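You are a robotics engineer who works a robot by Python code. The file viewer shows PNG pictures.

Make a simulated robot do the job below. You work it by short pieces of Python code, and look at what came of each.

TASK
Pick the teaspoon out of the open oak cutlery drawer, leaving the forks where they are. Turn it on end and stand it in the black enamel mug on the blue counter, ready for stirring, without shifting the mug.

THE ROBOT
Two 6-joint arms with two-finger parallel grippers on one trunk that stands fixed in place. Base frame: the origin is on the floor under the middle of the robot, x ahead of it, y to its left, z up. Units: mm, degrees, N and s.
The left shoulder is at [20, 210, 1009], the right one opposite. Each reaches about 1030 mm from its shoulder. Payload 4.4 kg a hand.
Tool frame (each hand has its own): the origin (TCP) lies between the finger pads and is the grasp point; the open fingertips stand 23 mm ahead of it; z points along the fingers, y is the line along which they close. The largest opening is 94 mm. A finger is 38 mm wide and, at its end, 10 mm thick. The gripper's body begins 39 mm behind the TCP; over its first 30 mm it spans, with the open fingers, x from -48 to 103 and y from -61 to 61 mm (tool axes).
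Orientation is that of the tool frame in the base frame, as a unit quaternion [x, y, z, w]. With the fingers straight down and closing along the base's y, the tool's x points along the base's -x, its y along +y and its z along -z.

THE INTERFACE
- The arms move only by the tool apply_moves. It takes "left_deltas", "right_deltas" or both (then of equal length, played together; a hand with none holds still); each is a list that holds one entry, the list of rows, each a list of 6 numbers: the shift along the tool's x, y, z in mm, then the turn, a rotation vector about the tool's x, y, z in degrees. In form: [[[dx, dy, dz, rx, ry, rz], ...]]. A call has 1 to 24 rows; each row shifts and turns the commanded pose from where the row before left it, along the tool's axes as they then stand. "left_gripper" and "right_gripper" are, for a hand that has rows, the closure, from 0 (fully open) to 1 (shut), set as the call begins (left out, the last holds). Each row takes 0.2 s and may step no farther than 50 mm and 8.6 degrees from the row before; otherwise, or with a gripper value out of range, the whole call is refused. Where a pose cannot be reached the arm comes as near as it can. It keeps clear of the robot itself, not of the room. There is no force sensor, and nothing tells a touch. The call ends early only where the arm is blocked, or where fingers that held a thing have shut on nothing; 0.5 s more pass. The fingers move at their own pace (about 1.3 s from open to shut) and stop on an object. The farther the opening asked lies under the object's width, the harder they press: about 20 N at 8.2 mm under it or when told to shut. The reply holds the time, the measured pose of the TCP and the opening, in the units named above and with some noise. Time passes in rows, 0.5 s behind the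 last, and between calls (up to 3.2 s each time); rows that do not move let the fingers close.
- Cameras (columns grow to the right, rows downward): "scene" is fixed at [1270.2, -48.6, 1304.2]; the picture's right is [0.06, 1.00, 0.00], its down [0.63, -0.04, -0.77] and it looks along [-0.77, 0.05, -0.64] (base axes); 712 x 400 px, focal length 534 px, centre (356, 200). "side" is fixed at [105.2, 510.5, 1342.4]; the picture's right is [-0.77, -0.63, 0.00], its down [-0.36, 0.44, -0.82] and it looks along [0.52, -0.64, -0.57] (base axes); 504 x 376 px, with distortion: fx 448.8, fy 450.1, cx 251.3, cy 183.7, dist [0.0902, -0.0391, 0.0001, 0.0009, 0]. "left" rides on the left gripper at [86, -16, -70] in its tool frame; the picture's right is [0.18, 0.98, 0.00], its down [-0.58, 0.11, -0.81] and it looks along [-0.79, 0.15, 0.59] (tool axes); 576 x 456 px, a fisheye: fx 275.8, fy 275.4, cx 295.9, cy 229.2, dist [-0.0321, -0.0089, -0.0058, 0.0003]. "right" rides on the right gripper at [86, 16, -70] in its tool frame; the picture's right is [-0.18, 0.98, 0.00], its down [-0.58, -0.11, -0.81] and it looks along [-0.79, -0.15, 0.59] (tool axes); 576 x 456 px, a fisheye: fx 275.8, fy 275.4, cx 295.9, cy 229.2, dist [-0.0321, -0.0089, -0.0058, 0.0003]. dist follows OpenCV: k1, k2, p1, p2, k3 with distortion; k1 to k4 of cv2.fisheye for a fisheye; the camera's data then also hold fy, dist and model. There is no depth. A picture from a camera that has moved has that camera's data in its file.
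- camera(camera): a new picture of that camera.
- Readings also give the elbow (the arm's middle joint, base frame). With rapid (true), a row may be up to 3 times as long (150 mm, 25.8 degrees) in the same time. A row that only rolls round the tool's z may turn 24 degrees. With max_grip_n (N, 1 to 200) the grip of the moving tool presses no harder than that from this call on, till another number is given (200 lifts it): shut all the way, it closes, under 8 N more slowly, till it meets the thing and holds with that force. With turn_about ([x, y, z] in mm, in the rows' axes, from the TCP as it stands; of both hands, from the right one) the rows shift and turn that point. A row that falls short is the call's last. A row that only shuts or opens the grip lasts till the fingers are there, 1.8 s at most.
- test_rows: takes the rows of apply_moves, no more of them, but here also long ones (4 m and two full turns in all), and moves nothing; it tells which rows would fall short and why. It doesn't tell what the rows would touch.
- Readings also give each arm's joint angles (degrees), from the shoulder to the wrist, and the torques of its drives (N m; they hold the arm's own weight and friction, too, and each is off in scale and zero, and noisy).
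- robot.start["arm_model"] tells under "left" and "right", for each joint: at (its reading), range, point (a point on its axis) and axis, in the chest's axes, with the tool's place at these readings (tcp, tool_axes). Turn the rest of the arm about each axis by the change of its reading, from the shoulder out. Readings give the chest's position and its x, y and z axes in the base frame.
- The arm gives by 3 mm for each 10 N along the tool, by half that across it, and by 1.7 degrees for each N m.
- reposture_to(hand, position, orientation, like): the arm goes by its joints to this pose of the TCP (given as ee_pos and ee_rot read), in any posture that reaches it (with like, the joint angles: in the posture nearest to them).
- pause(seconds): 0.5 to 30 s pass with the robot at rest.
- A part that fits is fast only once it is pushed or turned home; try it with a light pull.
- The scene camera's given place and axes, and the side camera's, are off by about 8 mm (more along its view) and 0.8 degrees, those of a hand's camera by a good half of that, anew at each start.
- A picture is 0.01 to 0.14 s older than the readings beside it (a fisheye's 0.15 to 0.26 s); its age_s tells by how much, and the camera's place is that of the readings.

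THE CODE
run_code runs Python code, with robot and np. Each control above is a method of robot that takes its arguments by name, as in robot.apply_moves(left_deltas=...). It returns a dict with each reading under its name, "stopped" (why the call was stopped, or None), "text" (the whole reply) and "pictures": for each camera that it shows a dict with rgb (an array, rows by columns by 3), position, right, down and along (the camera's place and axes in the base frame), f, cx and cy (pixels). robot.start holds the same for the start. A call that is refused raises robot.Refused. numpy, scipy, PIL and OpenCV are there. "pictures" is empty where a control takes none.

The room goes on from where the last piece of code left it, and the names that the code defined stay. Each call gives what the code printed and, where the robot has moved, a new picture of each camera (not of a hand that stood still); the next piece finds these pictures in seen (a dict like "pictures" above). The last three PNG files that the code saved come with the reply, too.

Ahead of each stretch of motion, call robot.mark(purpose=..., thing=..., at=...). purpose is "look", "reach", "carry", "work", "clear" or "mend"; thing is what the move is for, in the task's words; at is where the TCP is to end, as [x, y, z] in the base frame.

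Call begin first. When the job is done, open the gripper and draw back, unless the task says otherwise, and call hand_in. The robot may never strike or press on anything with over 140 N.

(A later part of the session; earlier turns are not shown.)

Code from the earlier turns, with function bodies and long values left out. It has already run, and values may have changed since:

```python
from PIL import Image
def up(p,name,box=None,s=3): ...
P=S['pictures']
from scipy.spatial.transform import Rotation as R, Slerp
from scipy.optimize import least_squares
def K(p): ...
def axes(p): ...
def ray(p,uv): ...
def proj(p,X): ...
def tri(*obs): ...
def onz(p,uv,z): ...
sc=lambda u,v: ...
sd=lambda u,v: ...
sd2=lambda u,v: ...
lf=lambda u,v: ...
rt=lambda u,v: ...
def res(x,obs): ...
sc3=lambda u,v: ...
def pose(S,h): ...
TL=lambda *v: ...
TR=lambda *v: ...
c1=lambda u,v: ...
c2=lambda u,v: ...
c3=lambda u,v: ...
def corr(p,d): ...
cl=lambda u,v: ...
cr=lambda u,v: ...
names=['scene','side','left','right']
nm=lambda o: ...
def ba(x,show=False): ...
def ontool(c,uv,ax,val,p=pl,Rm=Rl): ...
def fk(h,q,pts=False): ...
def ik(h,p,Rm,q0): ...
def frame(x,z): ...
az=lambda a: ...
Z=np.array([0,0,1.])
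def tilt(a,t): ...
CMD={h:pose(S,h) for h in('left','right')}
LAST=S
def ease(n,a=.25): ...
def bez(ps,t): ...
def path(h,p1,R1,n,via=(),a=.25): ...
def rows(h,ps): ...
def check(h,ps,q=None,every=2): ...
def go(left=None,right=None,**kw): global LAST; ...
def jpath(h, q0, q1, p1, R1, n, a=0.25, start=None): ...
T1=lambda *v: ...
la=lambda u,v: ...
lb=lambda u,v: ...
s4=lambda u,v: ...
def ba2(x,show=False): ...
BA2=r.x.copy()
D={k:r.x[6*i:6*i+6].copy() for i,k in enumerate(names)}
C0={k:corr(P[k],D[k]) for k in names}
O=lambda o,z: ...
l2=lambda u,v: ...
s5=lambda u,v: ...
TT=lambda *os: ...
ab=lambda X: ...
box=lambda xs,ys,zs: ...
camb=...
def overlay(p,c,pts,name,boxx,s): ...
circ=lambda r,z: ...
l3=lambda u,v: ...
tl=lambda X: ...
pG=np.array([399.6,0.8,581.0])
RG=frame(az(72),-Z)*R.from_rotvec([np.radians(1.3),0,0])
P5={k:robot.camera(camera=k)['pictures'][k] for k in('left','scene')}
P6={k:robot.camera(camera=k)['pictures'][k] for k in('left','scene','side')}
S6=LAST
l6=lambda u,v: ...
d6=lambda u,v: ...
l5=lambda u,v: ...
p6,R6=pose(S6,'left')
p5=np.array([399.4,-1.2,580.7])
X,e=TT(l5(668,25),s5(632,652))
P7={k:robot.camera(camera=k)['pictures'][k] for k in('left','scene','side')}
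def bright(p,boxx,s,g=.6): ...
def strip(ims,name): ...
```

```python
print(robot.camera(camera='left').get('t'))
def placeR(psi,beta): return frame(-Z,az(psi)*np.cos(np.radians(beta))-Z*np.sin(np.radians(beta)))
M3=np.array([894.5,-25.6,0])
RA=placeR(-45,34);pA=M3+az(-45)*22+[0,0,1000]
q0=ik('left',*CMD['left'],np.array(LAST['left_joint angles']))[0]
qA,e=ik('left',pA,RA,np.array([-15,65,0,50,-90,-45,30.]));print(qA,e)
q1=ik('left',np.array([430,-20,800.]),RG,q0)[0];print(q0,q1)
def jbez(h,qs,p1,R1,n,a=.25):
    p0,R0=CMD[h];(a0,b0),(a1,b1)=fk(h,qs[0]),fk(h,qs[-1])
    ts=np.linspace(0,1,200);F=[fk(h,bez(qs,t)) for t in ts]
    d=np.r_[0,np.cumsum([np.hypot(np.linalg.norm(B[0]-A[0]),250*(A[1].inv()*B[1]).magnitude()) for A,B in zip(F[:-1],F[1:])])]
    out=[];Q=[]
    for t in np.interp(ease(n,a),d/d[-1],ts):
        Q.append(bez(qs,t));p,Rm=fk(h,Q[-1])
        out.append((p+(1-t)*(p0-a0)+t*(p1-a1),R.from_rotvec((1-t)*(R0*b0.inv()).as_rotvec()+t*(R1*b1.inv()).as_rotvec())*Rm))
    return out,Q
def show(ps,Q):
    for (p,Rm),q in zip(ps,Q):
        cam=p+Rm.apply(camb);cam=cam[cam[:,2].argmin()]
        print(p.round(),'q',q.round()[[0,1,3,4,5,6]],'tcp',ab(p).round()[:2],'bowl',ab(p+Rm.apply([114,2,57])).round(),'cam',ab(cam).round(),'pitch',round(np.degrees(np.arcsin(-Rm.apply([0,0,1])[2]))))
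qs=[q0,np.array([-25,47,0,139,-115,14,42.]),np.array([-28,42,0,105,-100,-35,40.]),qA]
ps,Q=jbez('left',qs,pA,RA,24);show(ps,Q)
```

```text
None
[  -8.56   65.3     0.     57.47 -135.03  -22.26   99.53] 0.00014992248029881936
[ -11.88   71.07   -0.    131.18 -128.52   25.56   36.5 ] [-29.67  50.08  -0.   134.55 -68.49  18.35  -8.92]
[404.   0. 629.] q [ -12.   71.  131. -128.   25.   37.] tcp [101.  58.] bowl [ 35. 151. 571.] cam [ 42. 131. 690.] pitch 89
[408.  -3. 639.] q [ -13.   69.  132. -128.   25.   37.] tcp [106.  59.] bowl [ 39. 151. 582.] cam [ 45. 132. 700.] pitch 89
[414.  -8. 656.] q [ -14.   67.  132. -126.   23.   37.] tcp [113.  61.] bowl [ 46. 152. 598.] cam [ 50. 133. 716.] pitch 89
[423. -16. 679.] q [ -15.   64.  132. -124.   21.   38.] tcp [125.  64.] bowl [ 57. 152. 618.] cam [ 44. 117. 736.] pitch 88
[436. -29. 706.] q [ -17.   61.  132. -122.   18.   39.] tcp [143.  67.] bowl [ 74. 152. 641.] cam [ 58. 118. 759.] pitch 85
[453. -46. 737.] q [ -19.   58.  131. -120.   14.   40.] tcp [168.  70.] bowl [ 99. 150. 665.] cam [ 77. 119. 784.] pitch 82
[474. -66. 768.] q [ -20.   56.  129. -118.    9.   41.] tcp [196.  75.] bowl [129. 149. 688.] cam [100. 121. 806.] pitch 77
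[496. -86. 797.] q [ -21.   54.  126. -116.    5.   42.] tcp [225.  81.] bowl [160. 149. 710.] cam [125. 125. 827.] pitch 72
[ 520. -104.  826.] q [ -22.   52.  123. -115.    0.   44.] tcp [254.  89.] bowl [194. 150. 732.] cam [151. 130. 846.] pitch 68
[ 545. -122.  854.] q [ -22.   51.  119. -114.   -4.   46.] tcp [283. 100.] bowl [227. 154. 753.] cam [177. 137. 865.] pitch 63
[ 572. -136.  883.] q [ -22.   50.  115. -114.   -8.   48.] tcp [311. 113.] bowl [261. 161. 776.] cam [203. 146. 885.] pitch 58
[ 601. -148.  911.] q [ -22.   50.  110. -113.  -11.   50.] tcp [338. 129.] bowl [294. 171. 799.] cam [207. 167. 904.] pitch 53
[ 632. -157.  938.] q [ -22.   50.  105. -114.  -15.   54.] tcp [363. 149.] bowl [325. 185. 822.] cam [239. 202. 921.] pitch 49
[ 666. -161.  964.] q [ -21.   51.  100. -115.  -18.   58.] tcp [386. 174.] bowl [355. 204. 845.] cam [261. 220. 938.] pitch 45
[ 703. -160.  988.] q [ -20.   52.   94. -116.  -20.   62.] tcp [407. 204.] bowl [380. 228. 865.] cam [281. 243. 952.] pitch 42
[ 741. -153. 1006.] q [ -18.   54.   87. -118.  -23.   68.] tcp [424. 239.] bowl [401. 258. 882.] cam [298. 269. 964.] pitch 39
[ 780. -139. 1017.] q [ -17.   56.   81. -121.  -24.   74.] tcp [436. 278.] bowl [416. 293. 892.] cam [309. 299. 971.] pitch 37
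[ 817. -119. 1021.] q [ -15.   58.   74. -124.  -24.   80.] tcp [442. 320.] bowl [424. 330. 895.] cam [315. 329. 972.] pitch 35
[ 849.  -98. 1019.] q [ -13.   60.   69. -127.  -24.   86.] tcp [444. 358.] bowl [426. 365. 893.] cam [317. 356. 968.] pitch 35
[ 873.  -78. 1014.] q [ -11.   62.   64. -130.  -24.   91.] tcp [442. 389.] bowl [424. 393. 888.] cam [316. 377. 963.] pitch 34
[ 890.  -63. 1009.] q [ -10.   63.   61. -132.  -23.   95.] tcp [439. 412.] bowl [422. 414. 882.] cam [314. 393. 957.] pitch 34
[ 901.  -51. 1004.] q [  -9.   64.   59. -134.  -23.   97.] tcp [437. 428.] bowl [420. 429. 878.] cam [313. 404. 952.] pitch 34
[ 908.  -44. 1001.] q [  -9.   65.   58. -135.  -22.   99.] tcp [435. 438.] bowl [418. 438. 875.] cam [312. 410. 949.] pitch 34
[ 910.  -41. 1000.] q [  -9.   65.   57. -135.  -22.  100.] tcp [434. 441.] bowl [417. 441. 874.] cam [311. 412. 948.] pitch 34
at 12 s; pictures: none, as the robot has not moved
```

```python
def cpath(h,ctrl,R1,n,gam=lambda t:t,a=.25):
    p0,R0=CMD[h];rv=(R0.inv()*R1).as_rotvec();ts=np.linspace(0,1,300)
    f=lambda t:(bez([p0,*ctrl],t),R0*R.from_rotvec(rv*gam(t)));F=[f(t) for t in ts]
    d=np.r_[0,np.cumsum([np.hypot(np.linalg.norm(B[0]-A[0]),250*(A[1].inv()*B[1]).magnitude()) for A,B in zip(F[:-1],F[1:])])]
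    return [f(t) for t in np.interp(ease(n,a),d/d[-1],ts)]
def iks(h,ps,q):
    Q=[]
    for p,Rm in ps: q,e=ik(h,p,Rm,q);Q.append(q)
    return Q
RA=placeR(-48,34);pA=M3+az(-48)*22+[0,0,1000]
for g in(1.6,2.2):
    ps=cpath('left',[[415,-8,900],[640,-25,1040],pA],RA,24,gam=lambda t:t**g)
    ps_=ps+[(pA-[0,0,d],RA) for d in(45,90,135)]
    show(ps_,iks('left',ps_,q0));check('left',ps,every=99)
```

```text
[403.   1. 629.] q [ -12.   71.  131. -128.   25.   36.] tcp [100.  58.] bowl [ 34. 150. 572.] cam [ 41. 131. 690.] pitch 89
[404.   0. 640.] q [ -13.   69.  132. -127.   25.   36.] tcp [101.  58.] bowl [ 35. 151. 583.] cam [ 42. 132. 701.] pitch 89
[406.  -0. 659.] q [ -14.   67.  133. -125.   24.   35.] tcp [102.  59.] bowl [ 36. 151. 601.] cam [ 42. 132. 719.] pitch 89
[409.  -1. 685.] q [ -15.   63.  135. -121.   22.   33.] tcp [105.  61.] bowl [ 39. 153. 626.] cam [ 44. 134. 744.] pitch 89
[416.  -3. 717.] q [ -17.   59.  136. -116.   19.   29.] tcp [110.  66.] bowl [ 43. 156. 657.] cam [ 47. 138. 776.] pitch 88
[428.  -4. 756.] q [ -20.   54.  137. -105.   16.   22.] tcp [119.  74.] bowl [ 51. 162. 693.] cam [ 52. 146. 812.] pitch 87
[444.  -7. 796.] q [-23.  49. 136. -88.  14.   9.] tcp [130.  86.] bowl [ 62. 170. 729.] cam [ 46. 139. 848.] pitch 85
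[465.  -9. 832.] q [-26.  45. 133. -62.  13. -12.] tcp [145. 102.] bowl [ 75. 182. 761.] cam [ 56. 152. 880.] pitch 82
[490. -11. 866.] q [-29.  43. 127. -37.  16. -33.] tcp [161. 120.] bowl [ 92. 195. 790.] cam [ 68. 166. 908.] pitch 79
[517. -14. 896.] q [-29.  41. 121. -23.  19. -44.] tcp [180. 141.] bowl [110. 211. 815.] cam [ 82. 183. 932.] pitch 76
[548. -17. 922.] q [-28.  40. 115. -15.  22. -51.] tcp [200. 164.] bowl [131. 228. 835.] cam [ 98. 201. 952.] pitch 73
[580. -19. 944.] q [-27.  40. 109.  -8.  25. -55.] tcp [221. 189.] bowl [154. 246. 852.] cam [115. 220. 967.] pitch 69
[615. -22. 963.] q [-26.  41. 103.  -3.  26. -57.] tcp [244. 214.] bowl [179. 265. 865.] cam [135. 240. 978.] pitch 65
[650. -24. 978.] q [-24.  43.  96.   2.  28. -59.] tcp [267. 242.] bowl [205. 285. 875.] cam [156. 260. 986.] pitch 61
[686. -27. 989.] q [-23.  45.  90.   6.  29. -60.] tcp [290. 269.] bowl [233. 306. 882.] cam [178. 280. 990.] pitch 57
[723. -30. 998.] q [-22.  47.  83.  10.  30. -61.] tcp [314. 297.] bowl [262. 328. 886.] cam [178. 303. 991.] pitch 53
[ 760.  -32. 1003.] q [-20.  50.  76.  14.  30. -61.] tcp [338. 326.] bowl [292. 350. 887.] cam [204. 344. 987.] pitch 49
[ 798.  -35. 1006.] q [-19.  54.  68.  17.  31. -60.] tcp [362. 354.] bowl [322. 372. 886.] cam [229. 363. 980.] pitch 46
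[ 832.  -37. 1007.] q [-18.  57.  61.  20.  31. -59.] tcp [384. 381.] bowl [351. 392. 884.] cam [252. 380. 972.] pitch 42
[ 860.  -39. 1005.] q [-18.  61.  54.  21.  32. -58.] tcp [402. 402.] bowl [375. 410. 881.] cam [273. 394. 964.] pitch 39
[ 882.  -40. 1003.] q [-17.  64.  48.  22.  32. -56.] tcp [416. 419.] bowl [393. 423. 878.] cam [289. 404. 958.] pitch 37
[ 897.  -41. 1002.] q [-17.  66.  44.  23.  33. -55.] tcp [426. 431.] bowl [407. 433. 876.] cam [300. 412. 952.] pitch 35
[ 906.  -42. 1000.] q [-16.  67.  41.  23.  33. -54.] tcp [432. 438.] bowl [415. 439. 874.] cam [308. 416. 949.] pitch 34
[ 909.  -42. 1000.] q [-16.  68.  40.  23.  33. -53.] tcp [434. 440.] bowl [418. 440. 874.] cam [310. 418. 948.] pitch 34
[909. -42. 955.] q [-15.  70.  41.  27.  31. -58.] tcp [434. 440.] bowl [418. 440. 829.] cam [310. 418. 903.] pitch 34
[909. -42. 910.] q [-14.  73.  41.  30.  29. -63.] tcp [434. 440.] bowl [418. 440. 784.] cam [310. 418. 858.] pitch 34
[909. -42. 865.] q [-13.  76.  40.  33.  28. -67.] tcp [434. 440.] bowl [418. 440. 739.] cam [310. 418. 813.] pitch 34
max step 43.2 5.8
[403.   1. 629.] q [ -12.   71.  131. -128.   25.   36.] tcp [100.  58.] bowl [ 34. 150. 572.] cam [ 41. 131. 690.] pitch 89
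[404.   0. 640.] q [ -13.   69.  132. -127.   25.   35.] tcp [101.  58.] bowl [ 35. 151. 583.] cam [ 42. 132. 702.] pitch 89
[406.  -0. 659.] q [ -14.   67.  133. -124.   24.   34.] tcp [102.  59.] bowl [ 36. 152. 602.] cam [ 43. 133. 720.] pitch 89
[409.  -1. 686.] q [ -16.   63.  135. -119.   22.   30.] tcp [106.  61.] bowl [ 40. 154. 628.] cam [ 46. 135. 747.] pitch 89
[417.  -3. 720.] q [ -19.   59.  136. -110.   20.   24.] tcp [111.  66.] bowl [ 45. 158. 662.] cam [ 50. 140. 780.] pitch 89
[429.  -5. 760.] q [-22.  54. 136. -95.  17.  12.] tcp [120.  75.] bowl [ 53. 166. 700.] cam [ 58. 148. 819.] pitch 89
[447.  -7. 801.] q [-26.  49. 134. -72.  17.  -7.] tcp [132.  88.] bowl [ 65. 178. 740.] cam [ 68. 160. 858.] pitch 88
[470.  -9. 839.] q [-29.  46. 129. -48.  19. -28.] tcp [148. 105.] bowl [ 80. 192. 775.] cam [ 65. 159. 894.] pitch 86
[497. -12. 874.] q [-30.  43. 123. -33.  23. -40.] tcp [166. 125.] bowl [ 97. 208. 806.] cam [ 79. 177. 925.] pitch 84
[527. -15. 904.] q [-29.  42. 117. -24.  27. -48.] tcp [186. 148.] bowl [116. 226. 832.] cam [ 95. 196. 950.] pitch 81
[559. -17. 930.] q [-29.  42. 111. -17.  30. -53.] tcp [207. 173.] bowl [138. 245. 852.] cam [112. 217. 970.] pitch 78
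[594. -20. 952.] q [-27.  42. 104. -12.  33. -56.] tcp [230. 199.] bowl [161. 265. 868.] cam [130. 238. 985.] pitch 74
[629. -23. 969.] q [-26.  43.  98.  -7.  34. -58.] tcp [253. 225.] bowl [185. 285. 879.] cam [148. 259. 995.] pitch 70
[665. -26. 983.] q [-25.  45.  91.  -3.  35. -60.] tcp [276. 253.] bowl [211. 305. 887.] cam [ 168.  280. 1000.] pitch 66
[701. -28. 993.] q [-23.  47.  85.   2.  36. -60.] tcp [300. 280.] bowl [238. 325. 891.] cam [ 189.  299. 1002.] pitch 62
[ 737.  -31. 1000.] q [-22.  49.  78.   6.  36. -61.] tcp [323. 308.] bowl [266. 345. 892.] cam [ 211.  318. 1001.] pitch 57
[ 772.  -33. 1005.] q [-21.  52.  71.  10.  36. -60.] tcp [346. 335.] bowl [294. 364. 892.] cam [210. 339. 996.] pitch 53
[ 807.  -35. 1007.] q [-19.  55.  64.  14.  35. -60.] tcp [368. 362.] bowl [324. 383. 889.] cam [234. 377. 986.] pitch 48
[ 839.  -37. 1006.] q [-18.  59.  57.  17.  35. -58.] tcp [389. 386.] bowl [352. 401. 885.] cam [256. 390. 976.] pitch 44
[ 865.  -39. 1005.] q [-18.  62.  52.  20.  34. -57.] tcp [406. 406.] bowl [376. 415. 882.] cam [275. 400. 967.] pitch 40
[ 884.  -40. 1003.] q [-17.  64.  47.  21.  34. -56.] tcp [418. 421.] bowl [394. 426. 878.] cam [290. 408. 959.] pitch 37
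[ 898.  -41. 1002.] q [-17.  66.  43.  22.  33. -55.] tcp [427. 432.] bowl [407. 434. 876.] cam [301. 413. 953.] pitch 36
[ 906.  -42. 1000.] q [-16.  68.  41.  23.  33. -54.] tcp [432. 438.] bowl [415. 439. 874.] cam [308. 417. 949.] pitch 34
[ 909.  -42. 1000.] q [-16.  68.  40.  23.  33. -53.] tcp [434. 440.] bowl [418. 440. 874.] cam [310. 418. 948.] pitch 34
[909. -42. 955.] q [-15.  70.  41.  27.  31. -58.] tcp [434. 440.] bowl [418. 440. 829.] cam [310. 418. 903.] pitch 34
[909. -42. 910.] q [-14.  73.  41.  30.  29. -63.] tcp [434. 440.] bowl [418. 440. 784.] cam [310. 418. 858.] pitch 34
[909. -42. 865.] q [-13.  76.  40.  33.  28. -67.] tcp [434. 440.] bowl [418. 440. 739.] cam [310. 418. 813.] pitch 34
max step 45.3 6.8
at 12 s; pictures: none, as the robot has not moved
```

```python
ps=cpath('left',[[418,-12,900],[640,-25,1040],pA],RA,24,gam=lambda t:t**2.1)
tx=robot.test_rows(left_deltas=[rows('left',ps)])['text'];print(tx)
if 'every row is in reach' in tx:
    robot.mark(purpose='carry',thing='teaspoon',at=[909,-42,866])
    o=go(left=ps,max_grip_n=200)
    P8={k:robot.camera(camera=k)['pictures'][k] for k in('left','scene','side','right')};S8=LAST
    up(P8['left'],'a.png',(150,0,450,300),3.5)
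    up(P8['right'],'b.png',(330,100,576,400),3.5)
    up(P8['scene'],'c.png',(260,60,480,400),3.5)
```

```text
every row is in reach
t: 17.1
left_ee_pos: [909.8, -41.8, 998.7]
left_ee_rot: [0.358, 0.806, -0.192, 0.431]
left_grip_width: 8.8
left_joint angles: [-16.3, 67.9, 0.0, 40.3, 23.7, 32.9, -53.9]
left_joint torques: [-14.1, -43.61, -1.97, -9.73, -0.15, -1.08, 0.09]
left_elbow: [451.8, 139.7, 1182.0]
right_ee_pos: [605.8, -264.9, 1033.9]
right_ee_rot: [-0.001, 1.0, 0.0, 0.0]
right_grip_width: 94.0
right_joint angles: [-8.1, 27.7, 0.0, 102.6, -24.4, 55.2, 23.1]
right_joint torques: [-10.37, -23.82, 0.01, -10.71, -0.85, -0.14, 0.0]
right_elbow: [270.9, -312.0, 1392.4]
left joints allow a turn about the tool's z of: [120.0, -220.0]
chest position: [0.7, 0.8, 1009.2]
chest axes: [[1.0, 0.0, 0.0], [0.0, 1.0, 0.0], [0.0, 0.0, 1.0]]
at 17 s; pictures: scene, left, side, a.png, b.png, c.png
```

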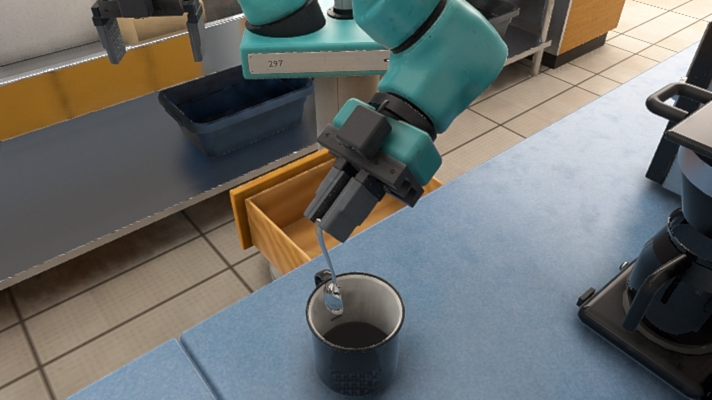

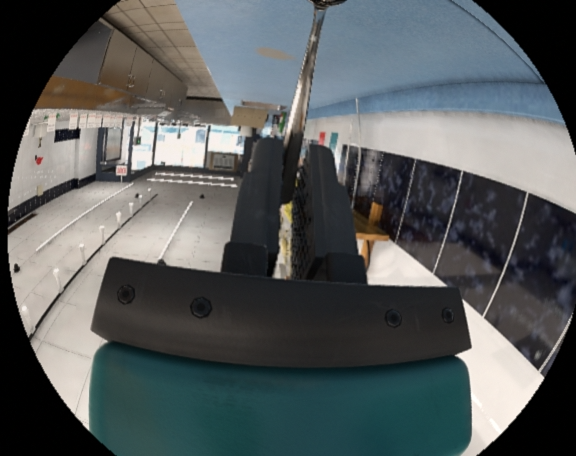

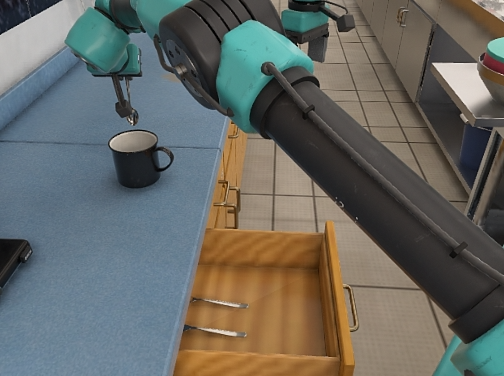

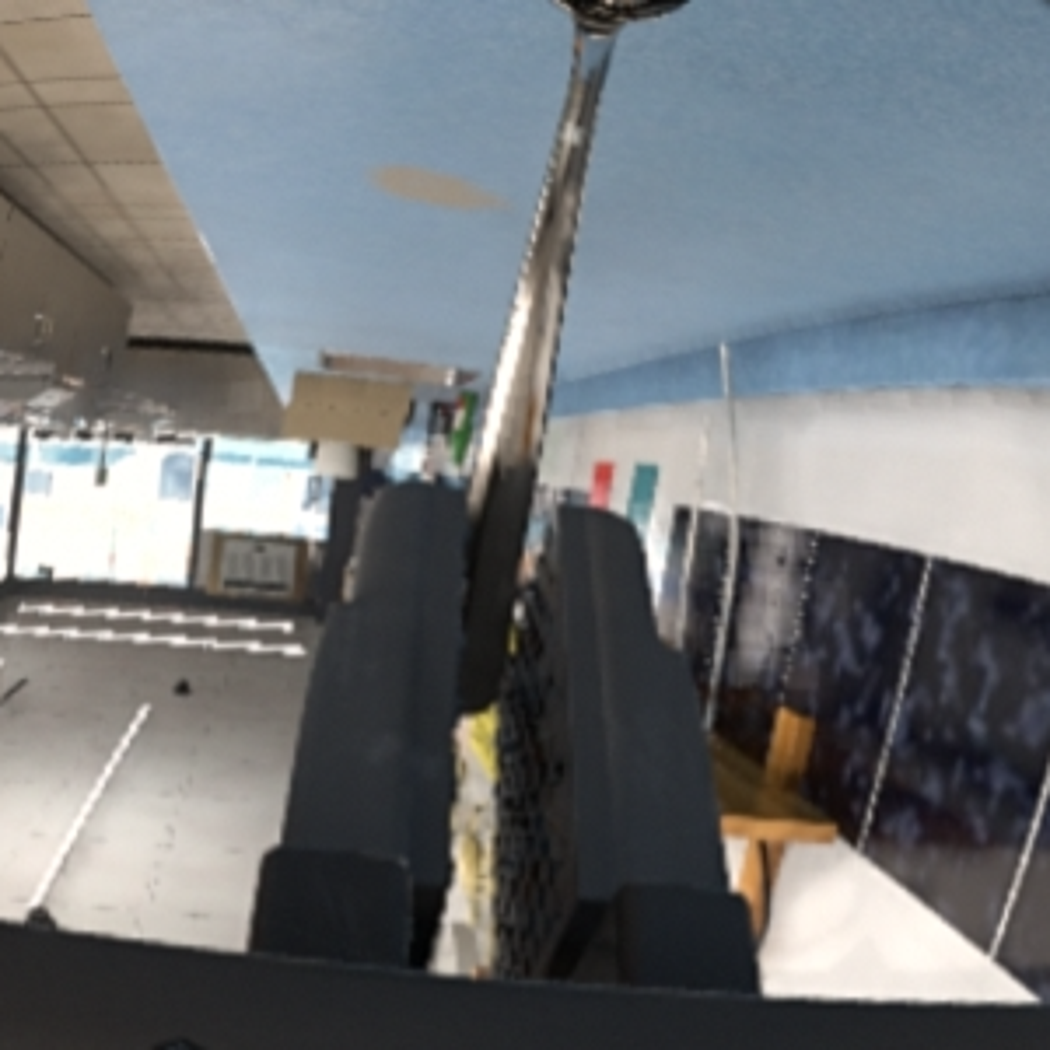

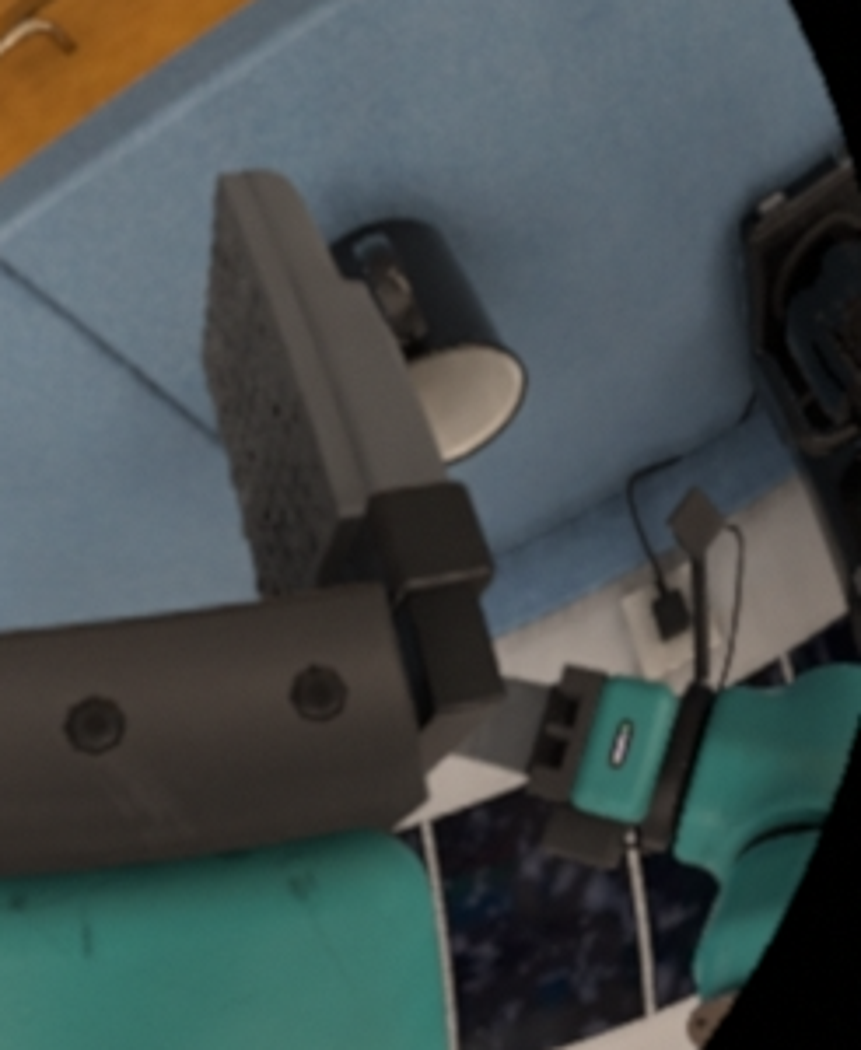

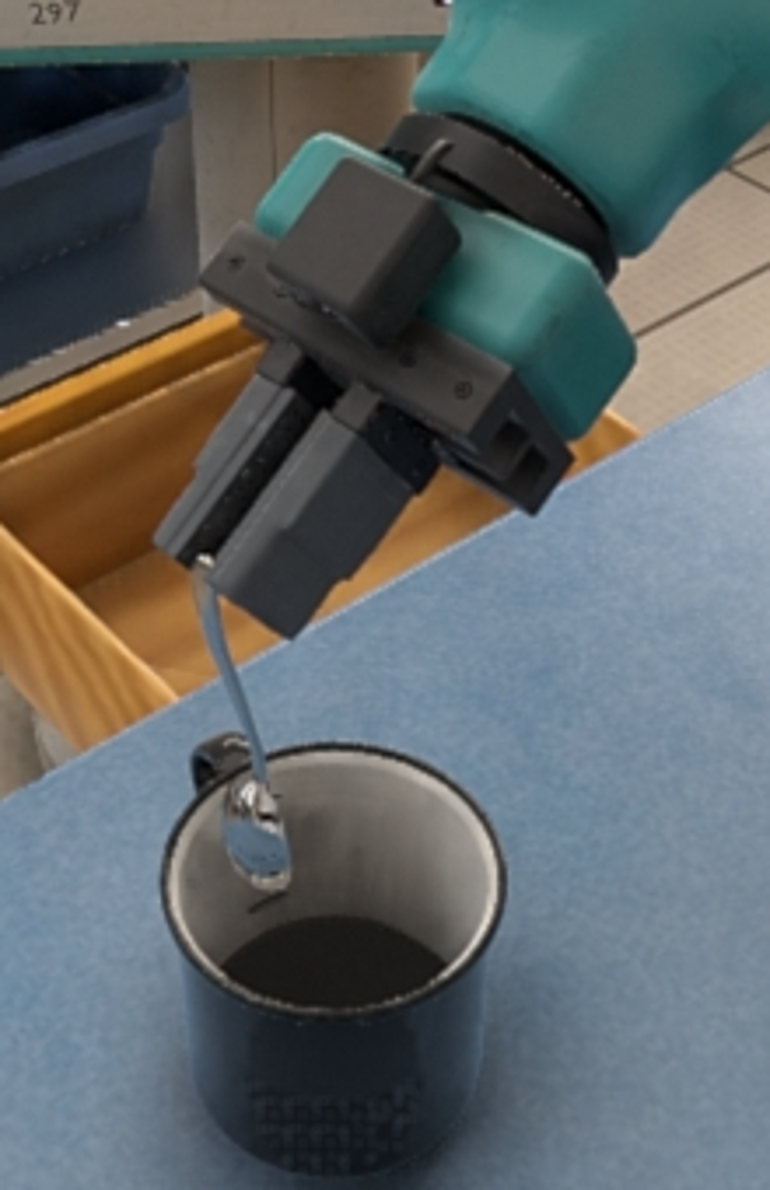

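```python
p8,R8=pose(S8,'left');T8=lambda *v:p8+R8.apply(v)
C0['L8']=corr(P8['left'],D['left']);l8=lambda u,v:('L8',(150+u/3.5,v/3.5));s8=lambda u,v:('scene',(260+u/3.5,60+v/3.5))
for o_,X in[(s8(153,540),T8(-19,-14.4,23)),(s8(222,592),T8(-19,14.4,23)),(s8(291,640),T8(19,14.4,23)),(s8(200,280),T8(-25.5,-47,-39)),(s8(466,437),T8(-25.5,47,-39)),(s8(535,517),T8(25.5,47,-39))]:
    print(proj(C0['scene'],X)[0]-o_[1])
X,e=TT(l8(596,35),s8(258,778));print('neck',X,e,R8.inv().apply(X-p8))
print('bowl tip',[ontool(*s8(274,893),1,y,p8,R8) for y in(0,1,2)],'handle tip',ontool(*s8(205,558),1,0,p8,R8))
up(P8['side'],'a.png',(85,55,185,195),8)
up(P8['scene'],'b.png',(290,195,370,325),8)
```

```text
[-2.62 -0.74]
[-0.23  0.09]
[-1.25  0.65]
[-2.37 -0.42]
[-1.79 -0.76]
[-2.12 -0.2 ]
neck [919.  -48.1 910.4] [0.4, 0.4] [67.44  2.69 58.02]
bowl tip [array([122. ,   0. ,  85.8]), array([120. ,   1. ,  85.6]), array([118.1,   2. ,  85.4])] handle tip [-12.6   0.   18.2]
at 17 s; pictures: a.png, b.png
```

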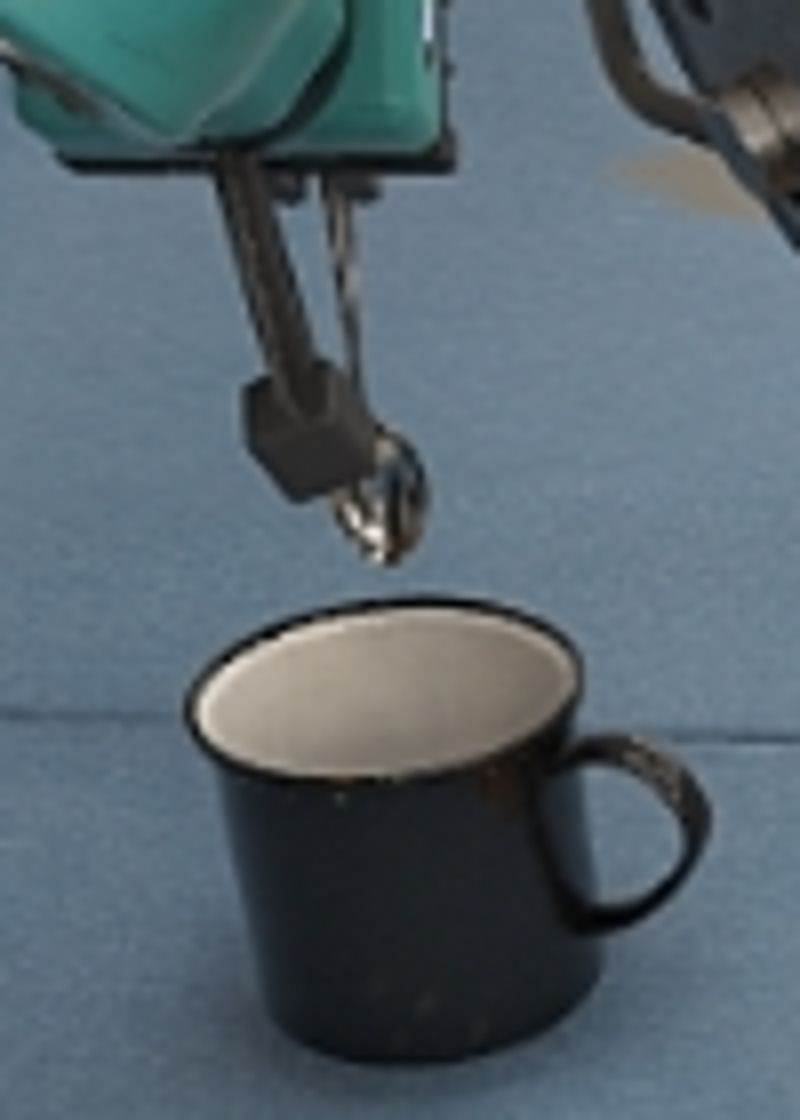

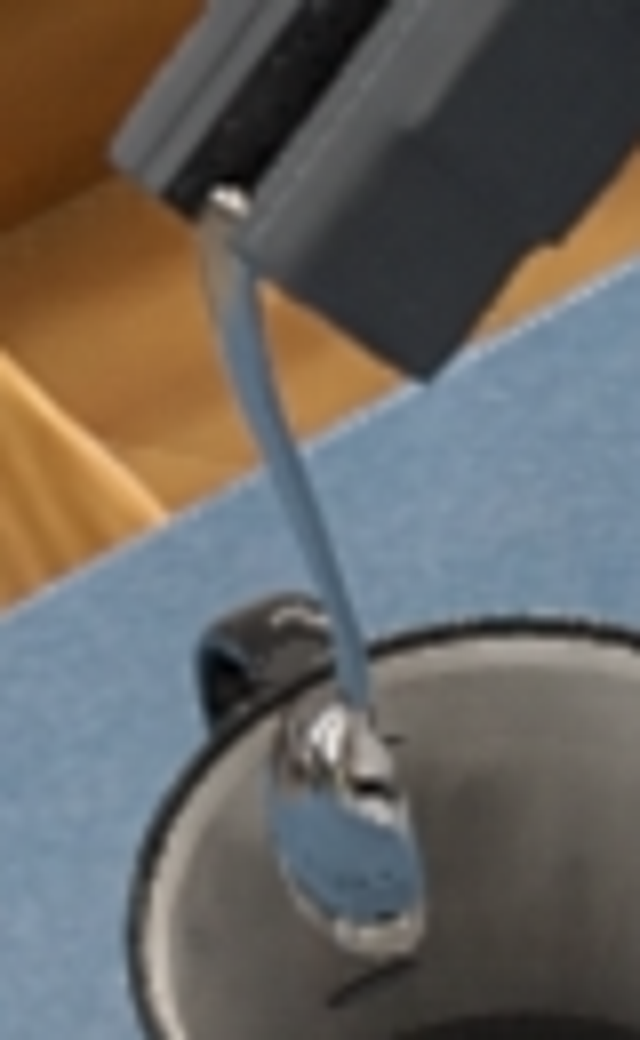

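```python
d8=lambda u,v:('side',(85+u/8,55+v/8));s9=lambda u,v:('scene',(290+u/8,195+v/8))
known4=[(s9(106,158),T8(-18.7,-14.4,23)),(s9(428,385),T8(18.7,14.4,23)),(s8(200,280),T8(-25.5,-47,-39)),(s8(466,437),T8(-25.5,47,-39)),(s8(535,517),T8(25.5,47,-39)),
 (s8(235,262),T8(-26.3,-38.7,-47.7)),(s8(463,389),T8(-26.3,38.7,-47.7)),(s8(407,357),T8(-26.3,21.2,-47.7)),(d8(60,170),T8(25.5,47,-39)),(d8(457,171),T8(25.5,-47,-39))]
def ba3(x,show=False):
    C={k:corr(P[k],x[6*i:6*i+6]) for i,k in enumerate(names)}
    o1=np.concatenate([(proj(C[c],X)[0]-uv)/.8 for (c,uv),X in known4])
    if show: print(o1)
    return np.r_[ba2(x),o1]
r=least_squares(ba3,BA2,loss='soft_l1',x_scale='jac');ba3(r.x,True)
print(r.x[:24].reshape(4,6));print(r.x[31:38]);print(r.x[-9:])
D={k:r.x[6*i:6*i+6].copy() for i,k in enumerate(names)};MUG=r.x[31:35].copy();ZC=r.x[37]
for k in names: C0[k]=corr(P[k],D[k])
C0['L8']=corr(P8['left'],D['left'])
for nme,os in[('neck',(l8(596,35),s9(352,705))),('bowl tip',(s9(392,957),d8(388,567)))]:
    X,e=TT(*os);print(nme,X,e,R8.inv().apply(X-p8))
print('handle tip',ontool(*s9(228,187),1,0,p8,R8))
print([ontool(*s9(*uv),1,y,p8,R8) for uv,y in[((232,300),.3),((255,390),.7),((295,490),1.2),((325,580),1.7)]])
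# mug's base: fit height of the lower outline
M=MUG[:2]
cs=[(circ(MUG[3],MUG[2]),(255,0,0)),(circ(45,ZC),(0,255,0)),(circ(51,ZC+8),(255,255,0))]
overlay(P8['scene'],C0['scene'],cs,'b.png',(290,255,420,400),7)
overlay(P8['side'],C0['side'],cs,'c.png',(95,115,185,200),10)
overlay(P['left'],C0['left'],cs,'a.png',(50,100,200,230),6)
```

```text
[-0.17 -0.98  0.08  0.64 -0.92 -0.24  0.43 -0.7  -0.39 -0.07  0.86  0.53 -0.72 -0.06 -0.07  0.51  2.09 -0.34 -0.42 -0.82]
[[ 3.63 -2.55 -6.54 -0.25 -0.29  0.09]
 [-3.94  0.54 11.09  0.31  0.29 -0.04]
 [ 3.54  0.4   7.09  0.03 -0.04  0.24]
 [-0.19 -4.15 -6.77 -0.08  0.21  0.36]]
[894.3  -26.91 836.73  55.56   0.63 533.05 735.12]
[300.04  47.72 552.8  536.91  -8.67 561.35 494.72  50.2  560.34]
neck [919.6 -49.  910. ] [0.0, 0.0] [67.18  2.53 59.13]
bowl tip [916.6 -47.3 858.5] [2.3, 2.3] [111.84   1.49  84.99]
handle tip [-16.2   0.   18.4]
[array([-3.2,  0.3, 27.9]), array([10.6,  0.7, 34.6]), array([29.3,  1.2, 41.3]), array([45.8,  1.7, 48.2])]
at 17 s; pictures: b.png, c.png, a.png
```

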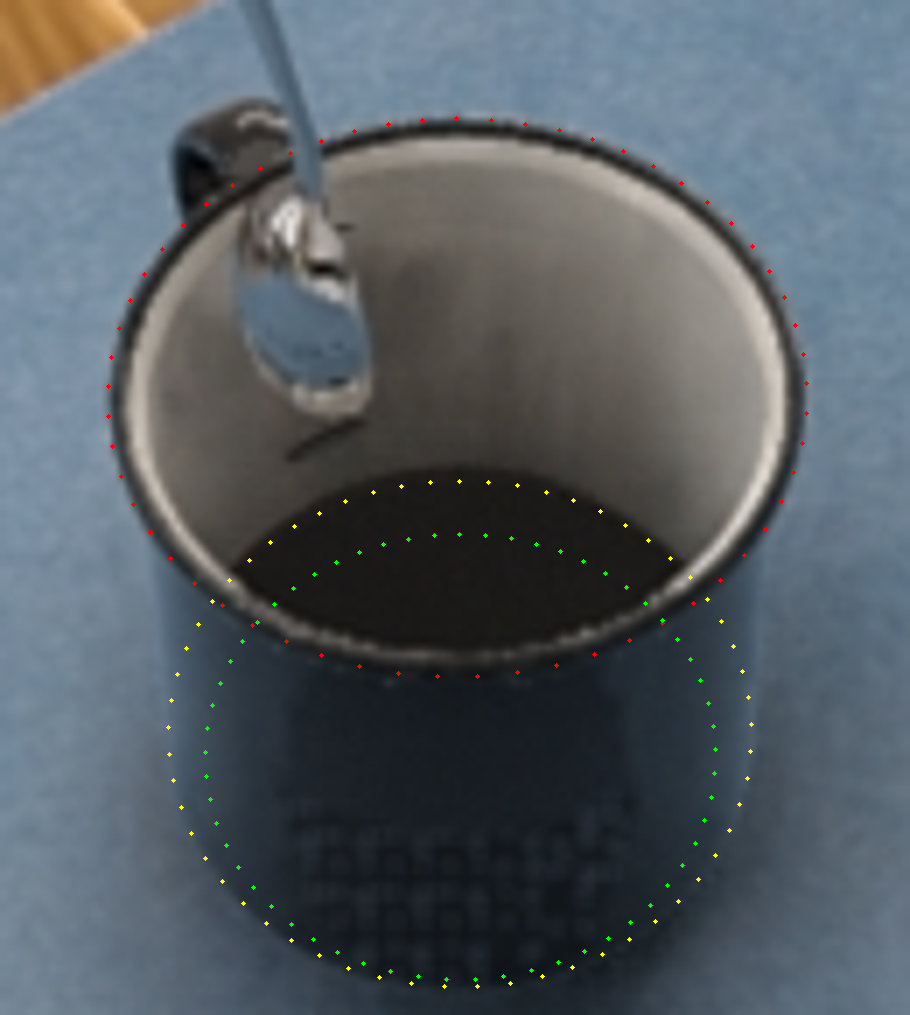

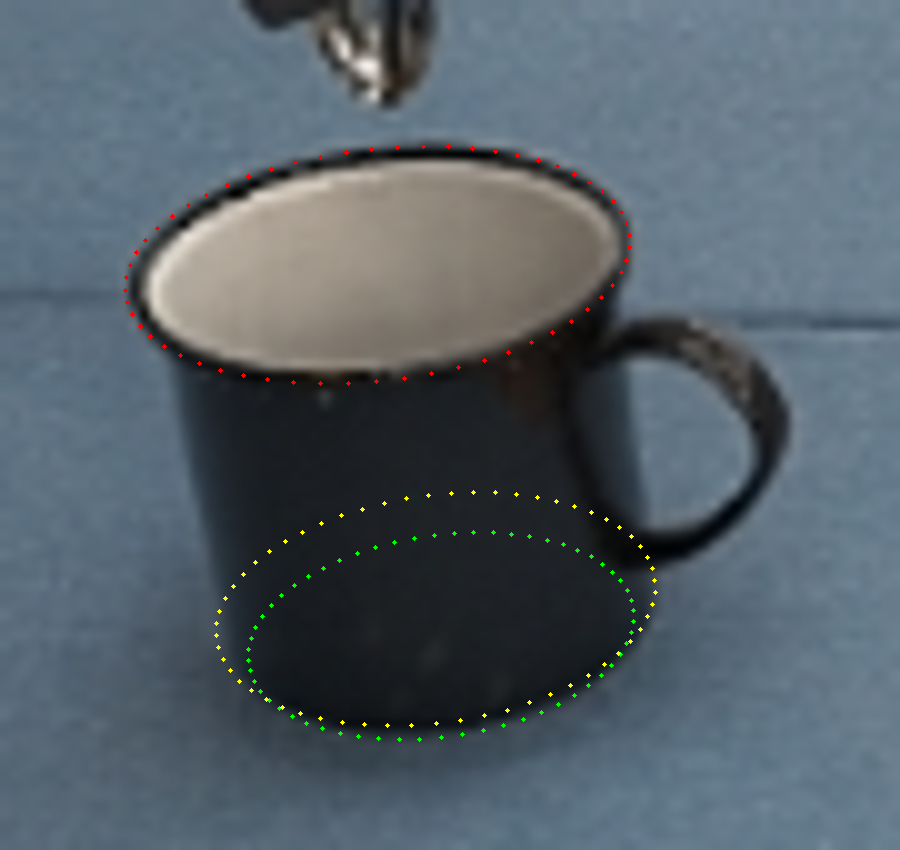

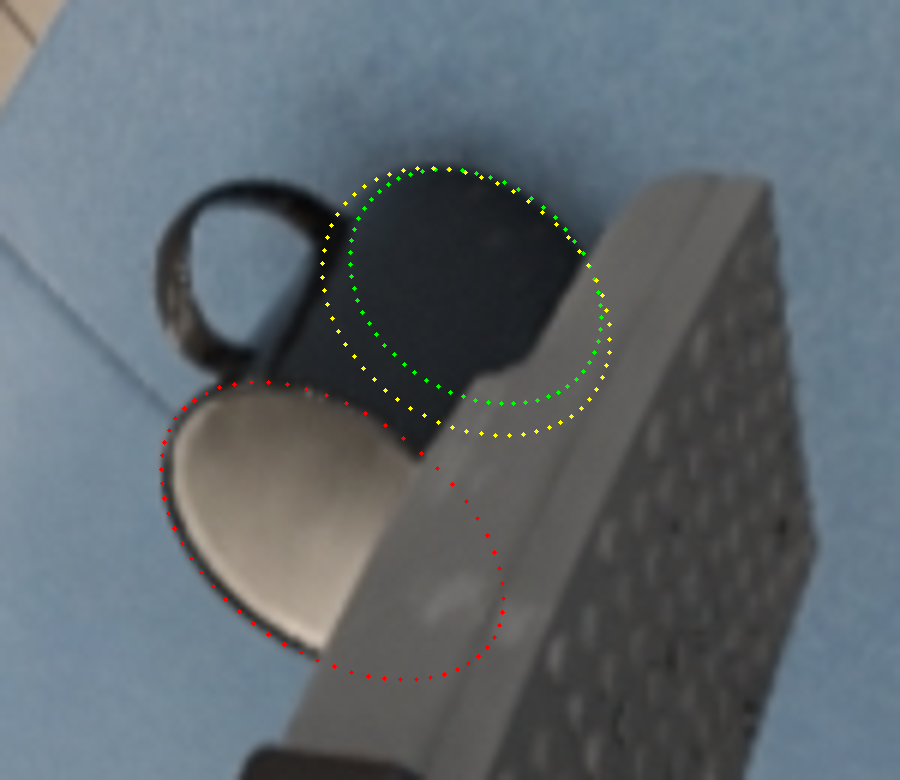

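```python
M3=np.array([MUG[0],MUG[1],0]);RB=placeR(-48,43);tipT=np.array([111,2,84.])
pB=M3+az(-48)*29-az(42)*1.0;pB[2]=754-RB.apply(tipT)[2]
ps=path('left',pB,RB,11,via=[(pA+pB)/2+az(-48)*-1],a=.35)
for p,Rm in ps:
    pts=p+Rm.apply([tipT,[67,2.5,59],[29.3,1.2,41.3],[10.6,.7,34.6]]);print(p.round(),[(round(float((X-M3)@az(-48))),round(float(X[2]))) for X in pts])
tx=robot.test_rows(left_deltas=[rows('left',ps)])['text'];print(tx)
if 'every row is in reach' in tx:
    robot.mark(purpose='carry',thing='teaspoon',at=[float(pB[0]),float(pB[1]),float(pB[2]-13)])
    o=go(left=ps)
    P9={k:robot.camera(camera=k)['pictures'][k] for k in('left','scene','side')};S9=LAST
    up(P9['left'],'a.png',(150,0,450,300),3.5)
    up(P9['scene'],'c.png',(270,200,440,400),5)
```

```text
[909. -42. 998.] [(28, 859), (32, 909), (39, 951), (44, 970)]
[909. -42. 992.] [(28, 853), (32, 904), (39, 945), (44, 964)]
[910. -43. 982.] [(26, 843), (31, 894), (39, 935), (44, 954)]
[910. -44. 969.] [(24, 830), (30, 880), (39, 921), (44, 940)]
[911. -45. 954.] [(22, 815), (29, 865), (39, 905), (45, 924)]
[911. -46. 939.] [(20, 800), (29, 850), (39, 890), (45, 909)]
[912. -47. 924.] [(18, 785), (28, 834), (39, 875), (46, 893)]
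[912. -48. 910.] [(17, 771), (27, 821), (39, 861), (46, 879)]
[913. -49. 900.] [(16, 762), (27, 811), (39, 851), (47, 869)]
[913. -49. 894.] [(15, 756), (27, 805), (39, 845), (47, 863)]
[913. -49. 892.] [(15, 754), (26, 803), (39, 843), (47, 861)]
every row is in reach
t: 19.6
left_ee_pos: [912.0, -50.2, 891.2]
left_ee_rot: [0.375, 0.837, -0.162, 0.365]
left_grip_width: 8.8
left_joint angles: [-15.6, 77.2, 0.0, 35.0, 13.7, 35.0, -47.1]
left_joint torques: [-14.49, -45.24, -1.68, -10.11, -0.56, -1.04, 0.24]
left_elbow: [470.2, 113.2, 1111.3]
right_ee_pos: [605.8, -265.0, 1033.9]
right_ee_rot: [-0.001, 1.0, 0.0, 0.0]
right_grip_width: 94.0
right_joint angles: [-8.1, 27.7, 0.0, 102.6, -24.4, 55.2, 23.1]
right_joint torques: [-10.7, -24.29, -0.33, -9.9, -0.89, -0.15, 0.09]
right_elbow: [271.8, -308.5, 1392.5]
left joints allow a turn about the tool's z of: [120.0, -220.0]
chest position: [0.7, 0.8, 1009.2]
chest axes: [[1.0, 0.0, 0.0], [0.0, 1.0, 0.0], [0.0, 0.0, 1.0]]
at 20 s; pictures: scene, left, side, a.png, c.png
```

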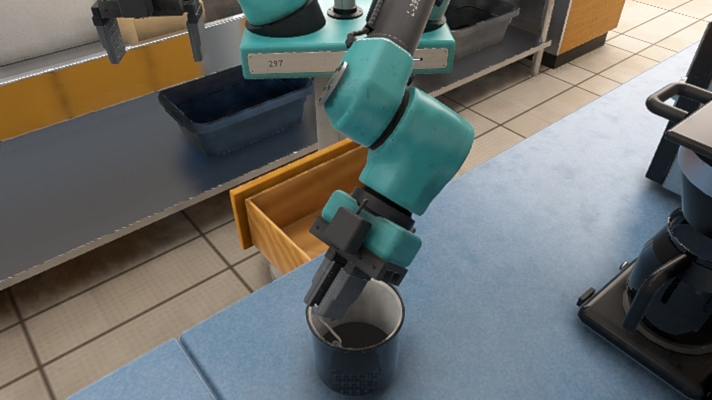

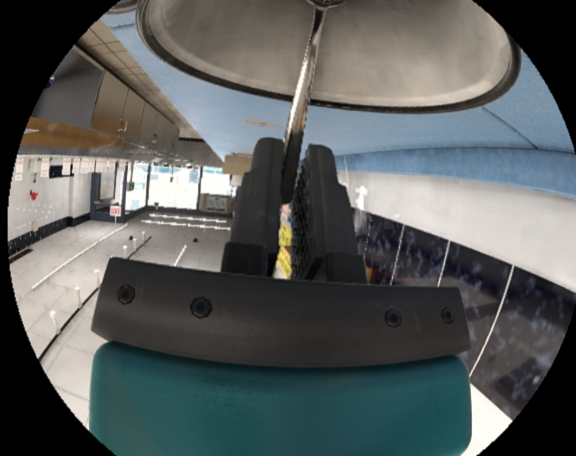

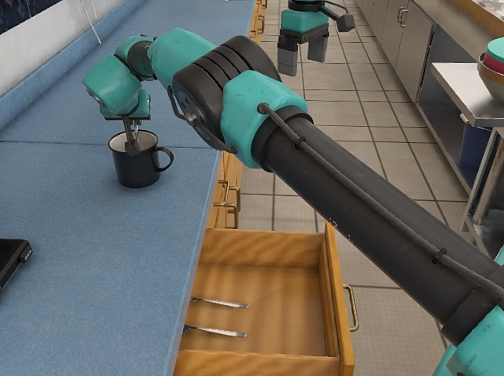

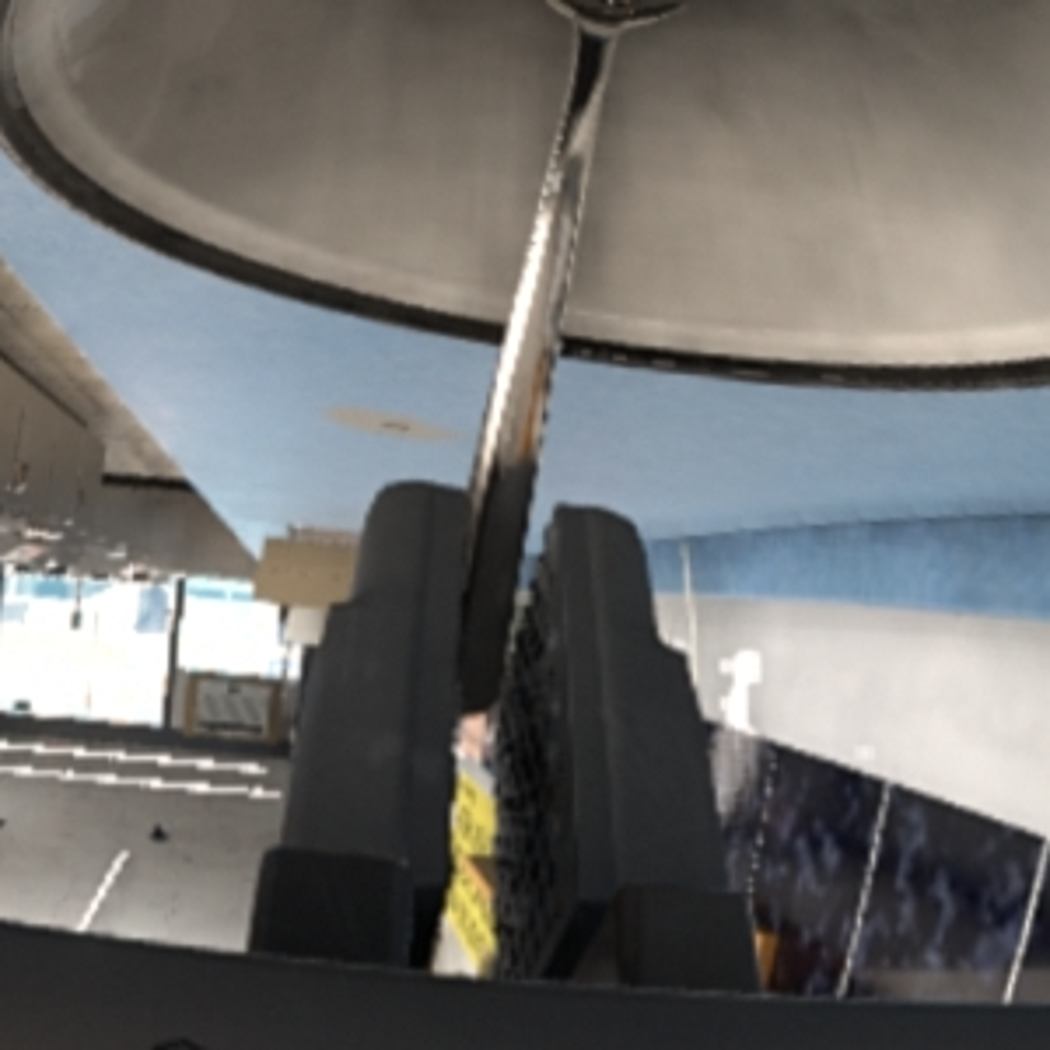

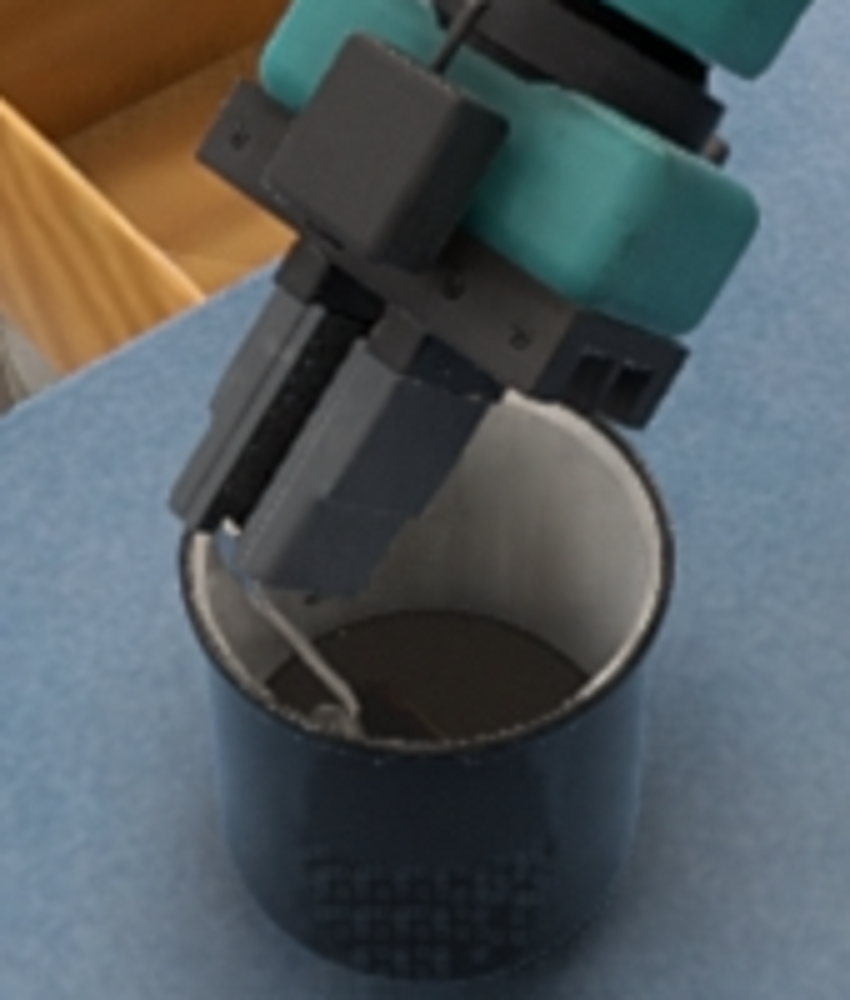

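```python
pC=pB-[0,0,12]
print(pC)
o=go(left=path('left',pC,RB,5,a=.3))
P10={k:robot.camera(camera=k)['pictures'][k] for k in('left','scene')};S10=LAST
strip([bright(p['left'],(250,0,360,230),4.5,.8) for p in(P9,P10)],'a.png')
up(P10['scene'],'c.png',(270,200,440,400),5)
```

```text
[912.96 -49.13 880.47]
t: 21.4
left_ee_pos: [911.8, -50.5, 881.0]
left_ee_rot: [0.373, 0.837, -0.162, 0.365]
left_grip_width: 8.8
left_joint angles: [-15.4, 77.8, 0.0, 34.9, 14.2, 34.6, -47.6]
left_joint torques: [-12.42, -41.37, -1.77, -7.63, -0.44, -0.49, 0.17]
left_elbow: [468.7, 112.2, 1106.2]
right_ee_pos: [605.7, -265.0, 1033.9]
right_ee_rot: [-0.001, 1.0, 0.0, 0.0]
right_grip_width: 94.0
right_joint angles: [-8.1, 27.7, 0.0, 102.5, -24.4, 55.2, 23.1]
right_joint torques: [-10.41, -23.91, -0.36, -10.31, -0.85, -0.19, 0.03]
right_elbow: [271.2, -311.6, 1393.9]
left joints allow a turn about the tool's z of: [120.0, -220.0]
chest position: [0.6, 0.8, 1009.2]
chest axes: [[1.0, -0.0001, 0.0001], [0.0001, 1.0, 0.0], [-0.0001, 0.0, 1.0]]
at 21 s; pictures: scene, left, side, a.png, c.png
```

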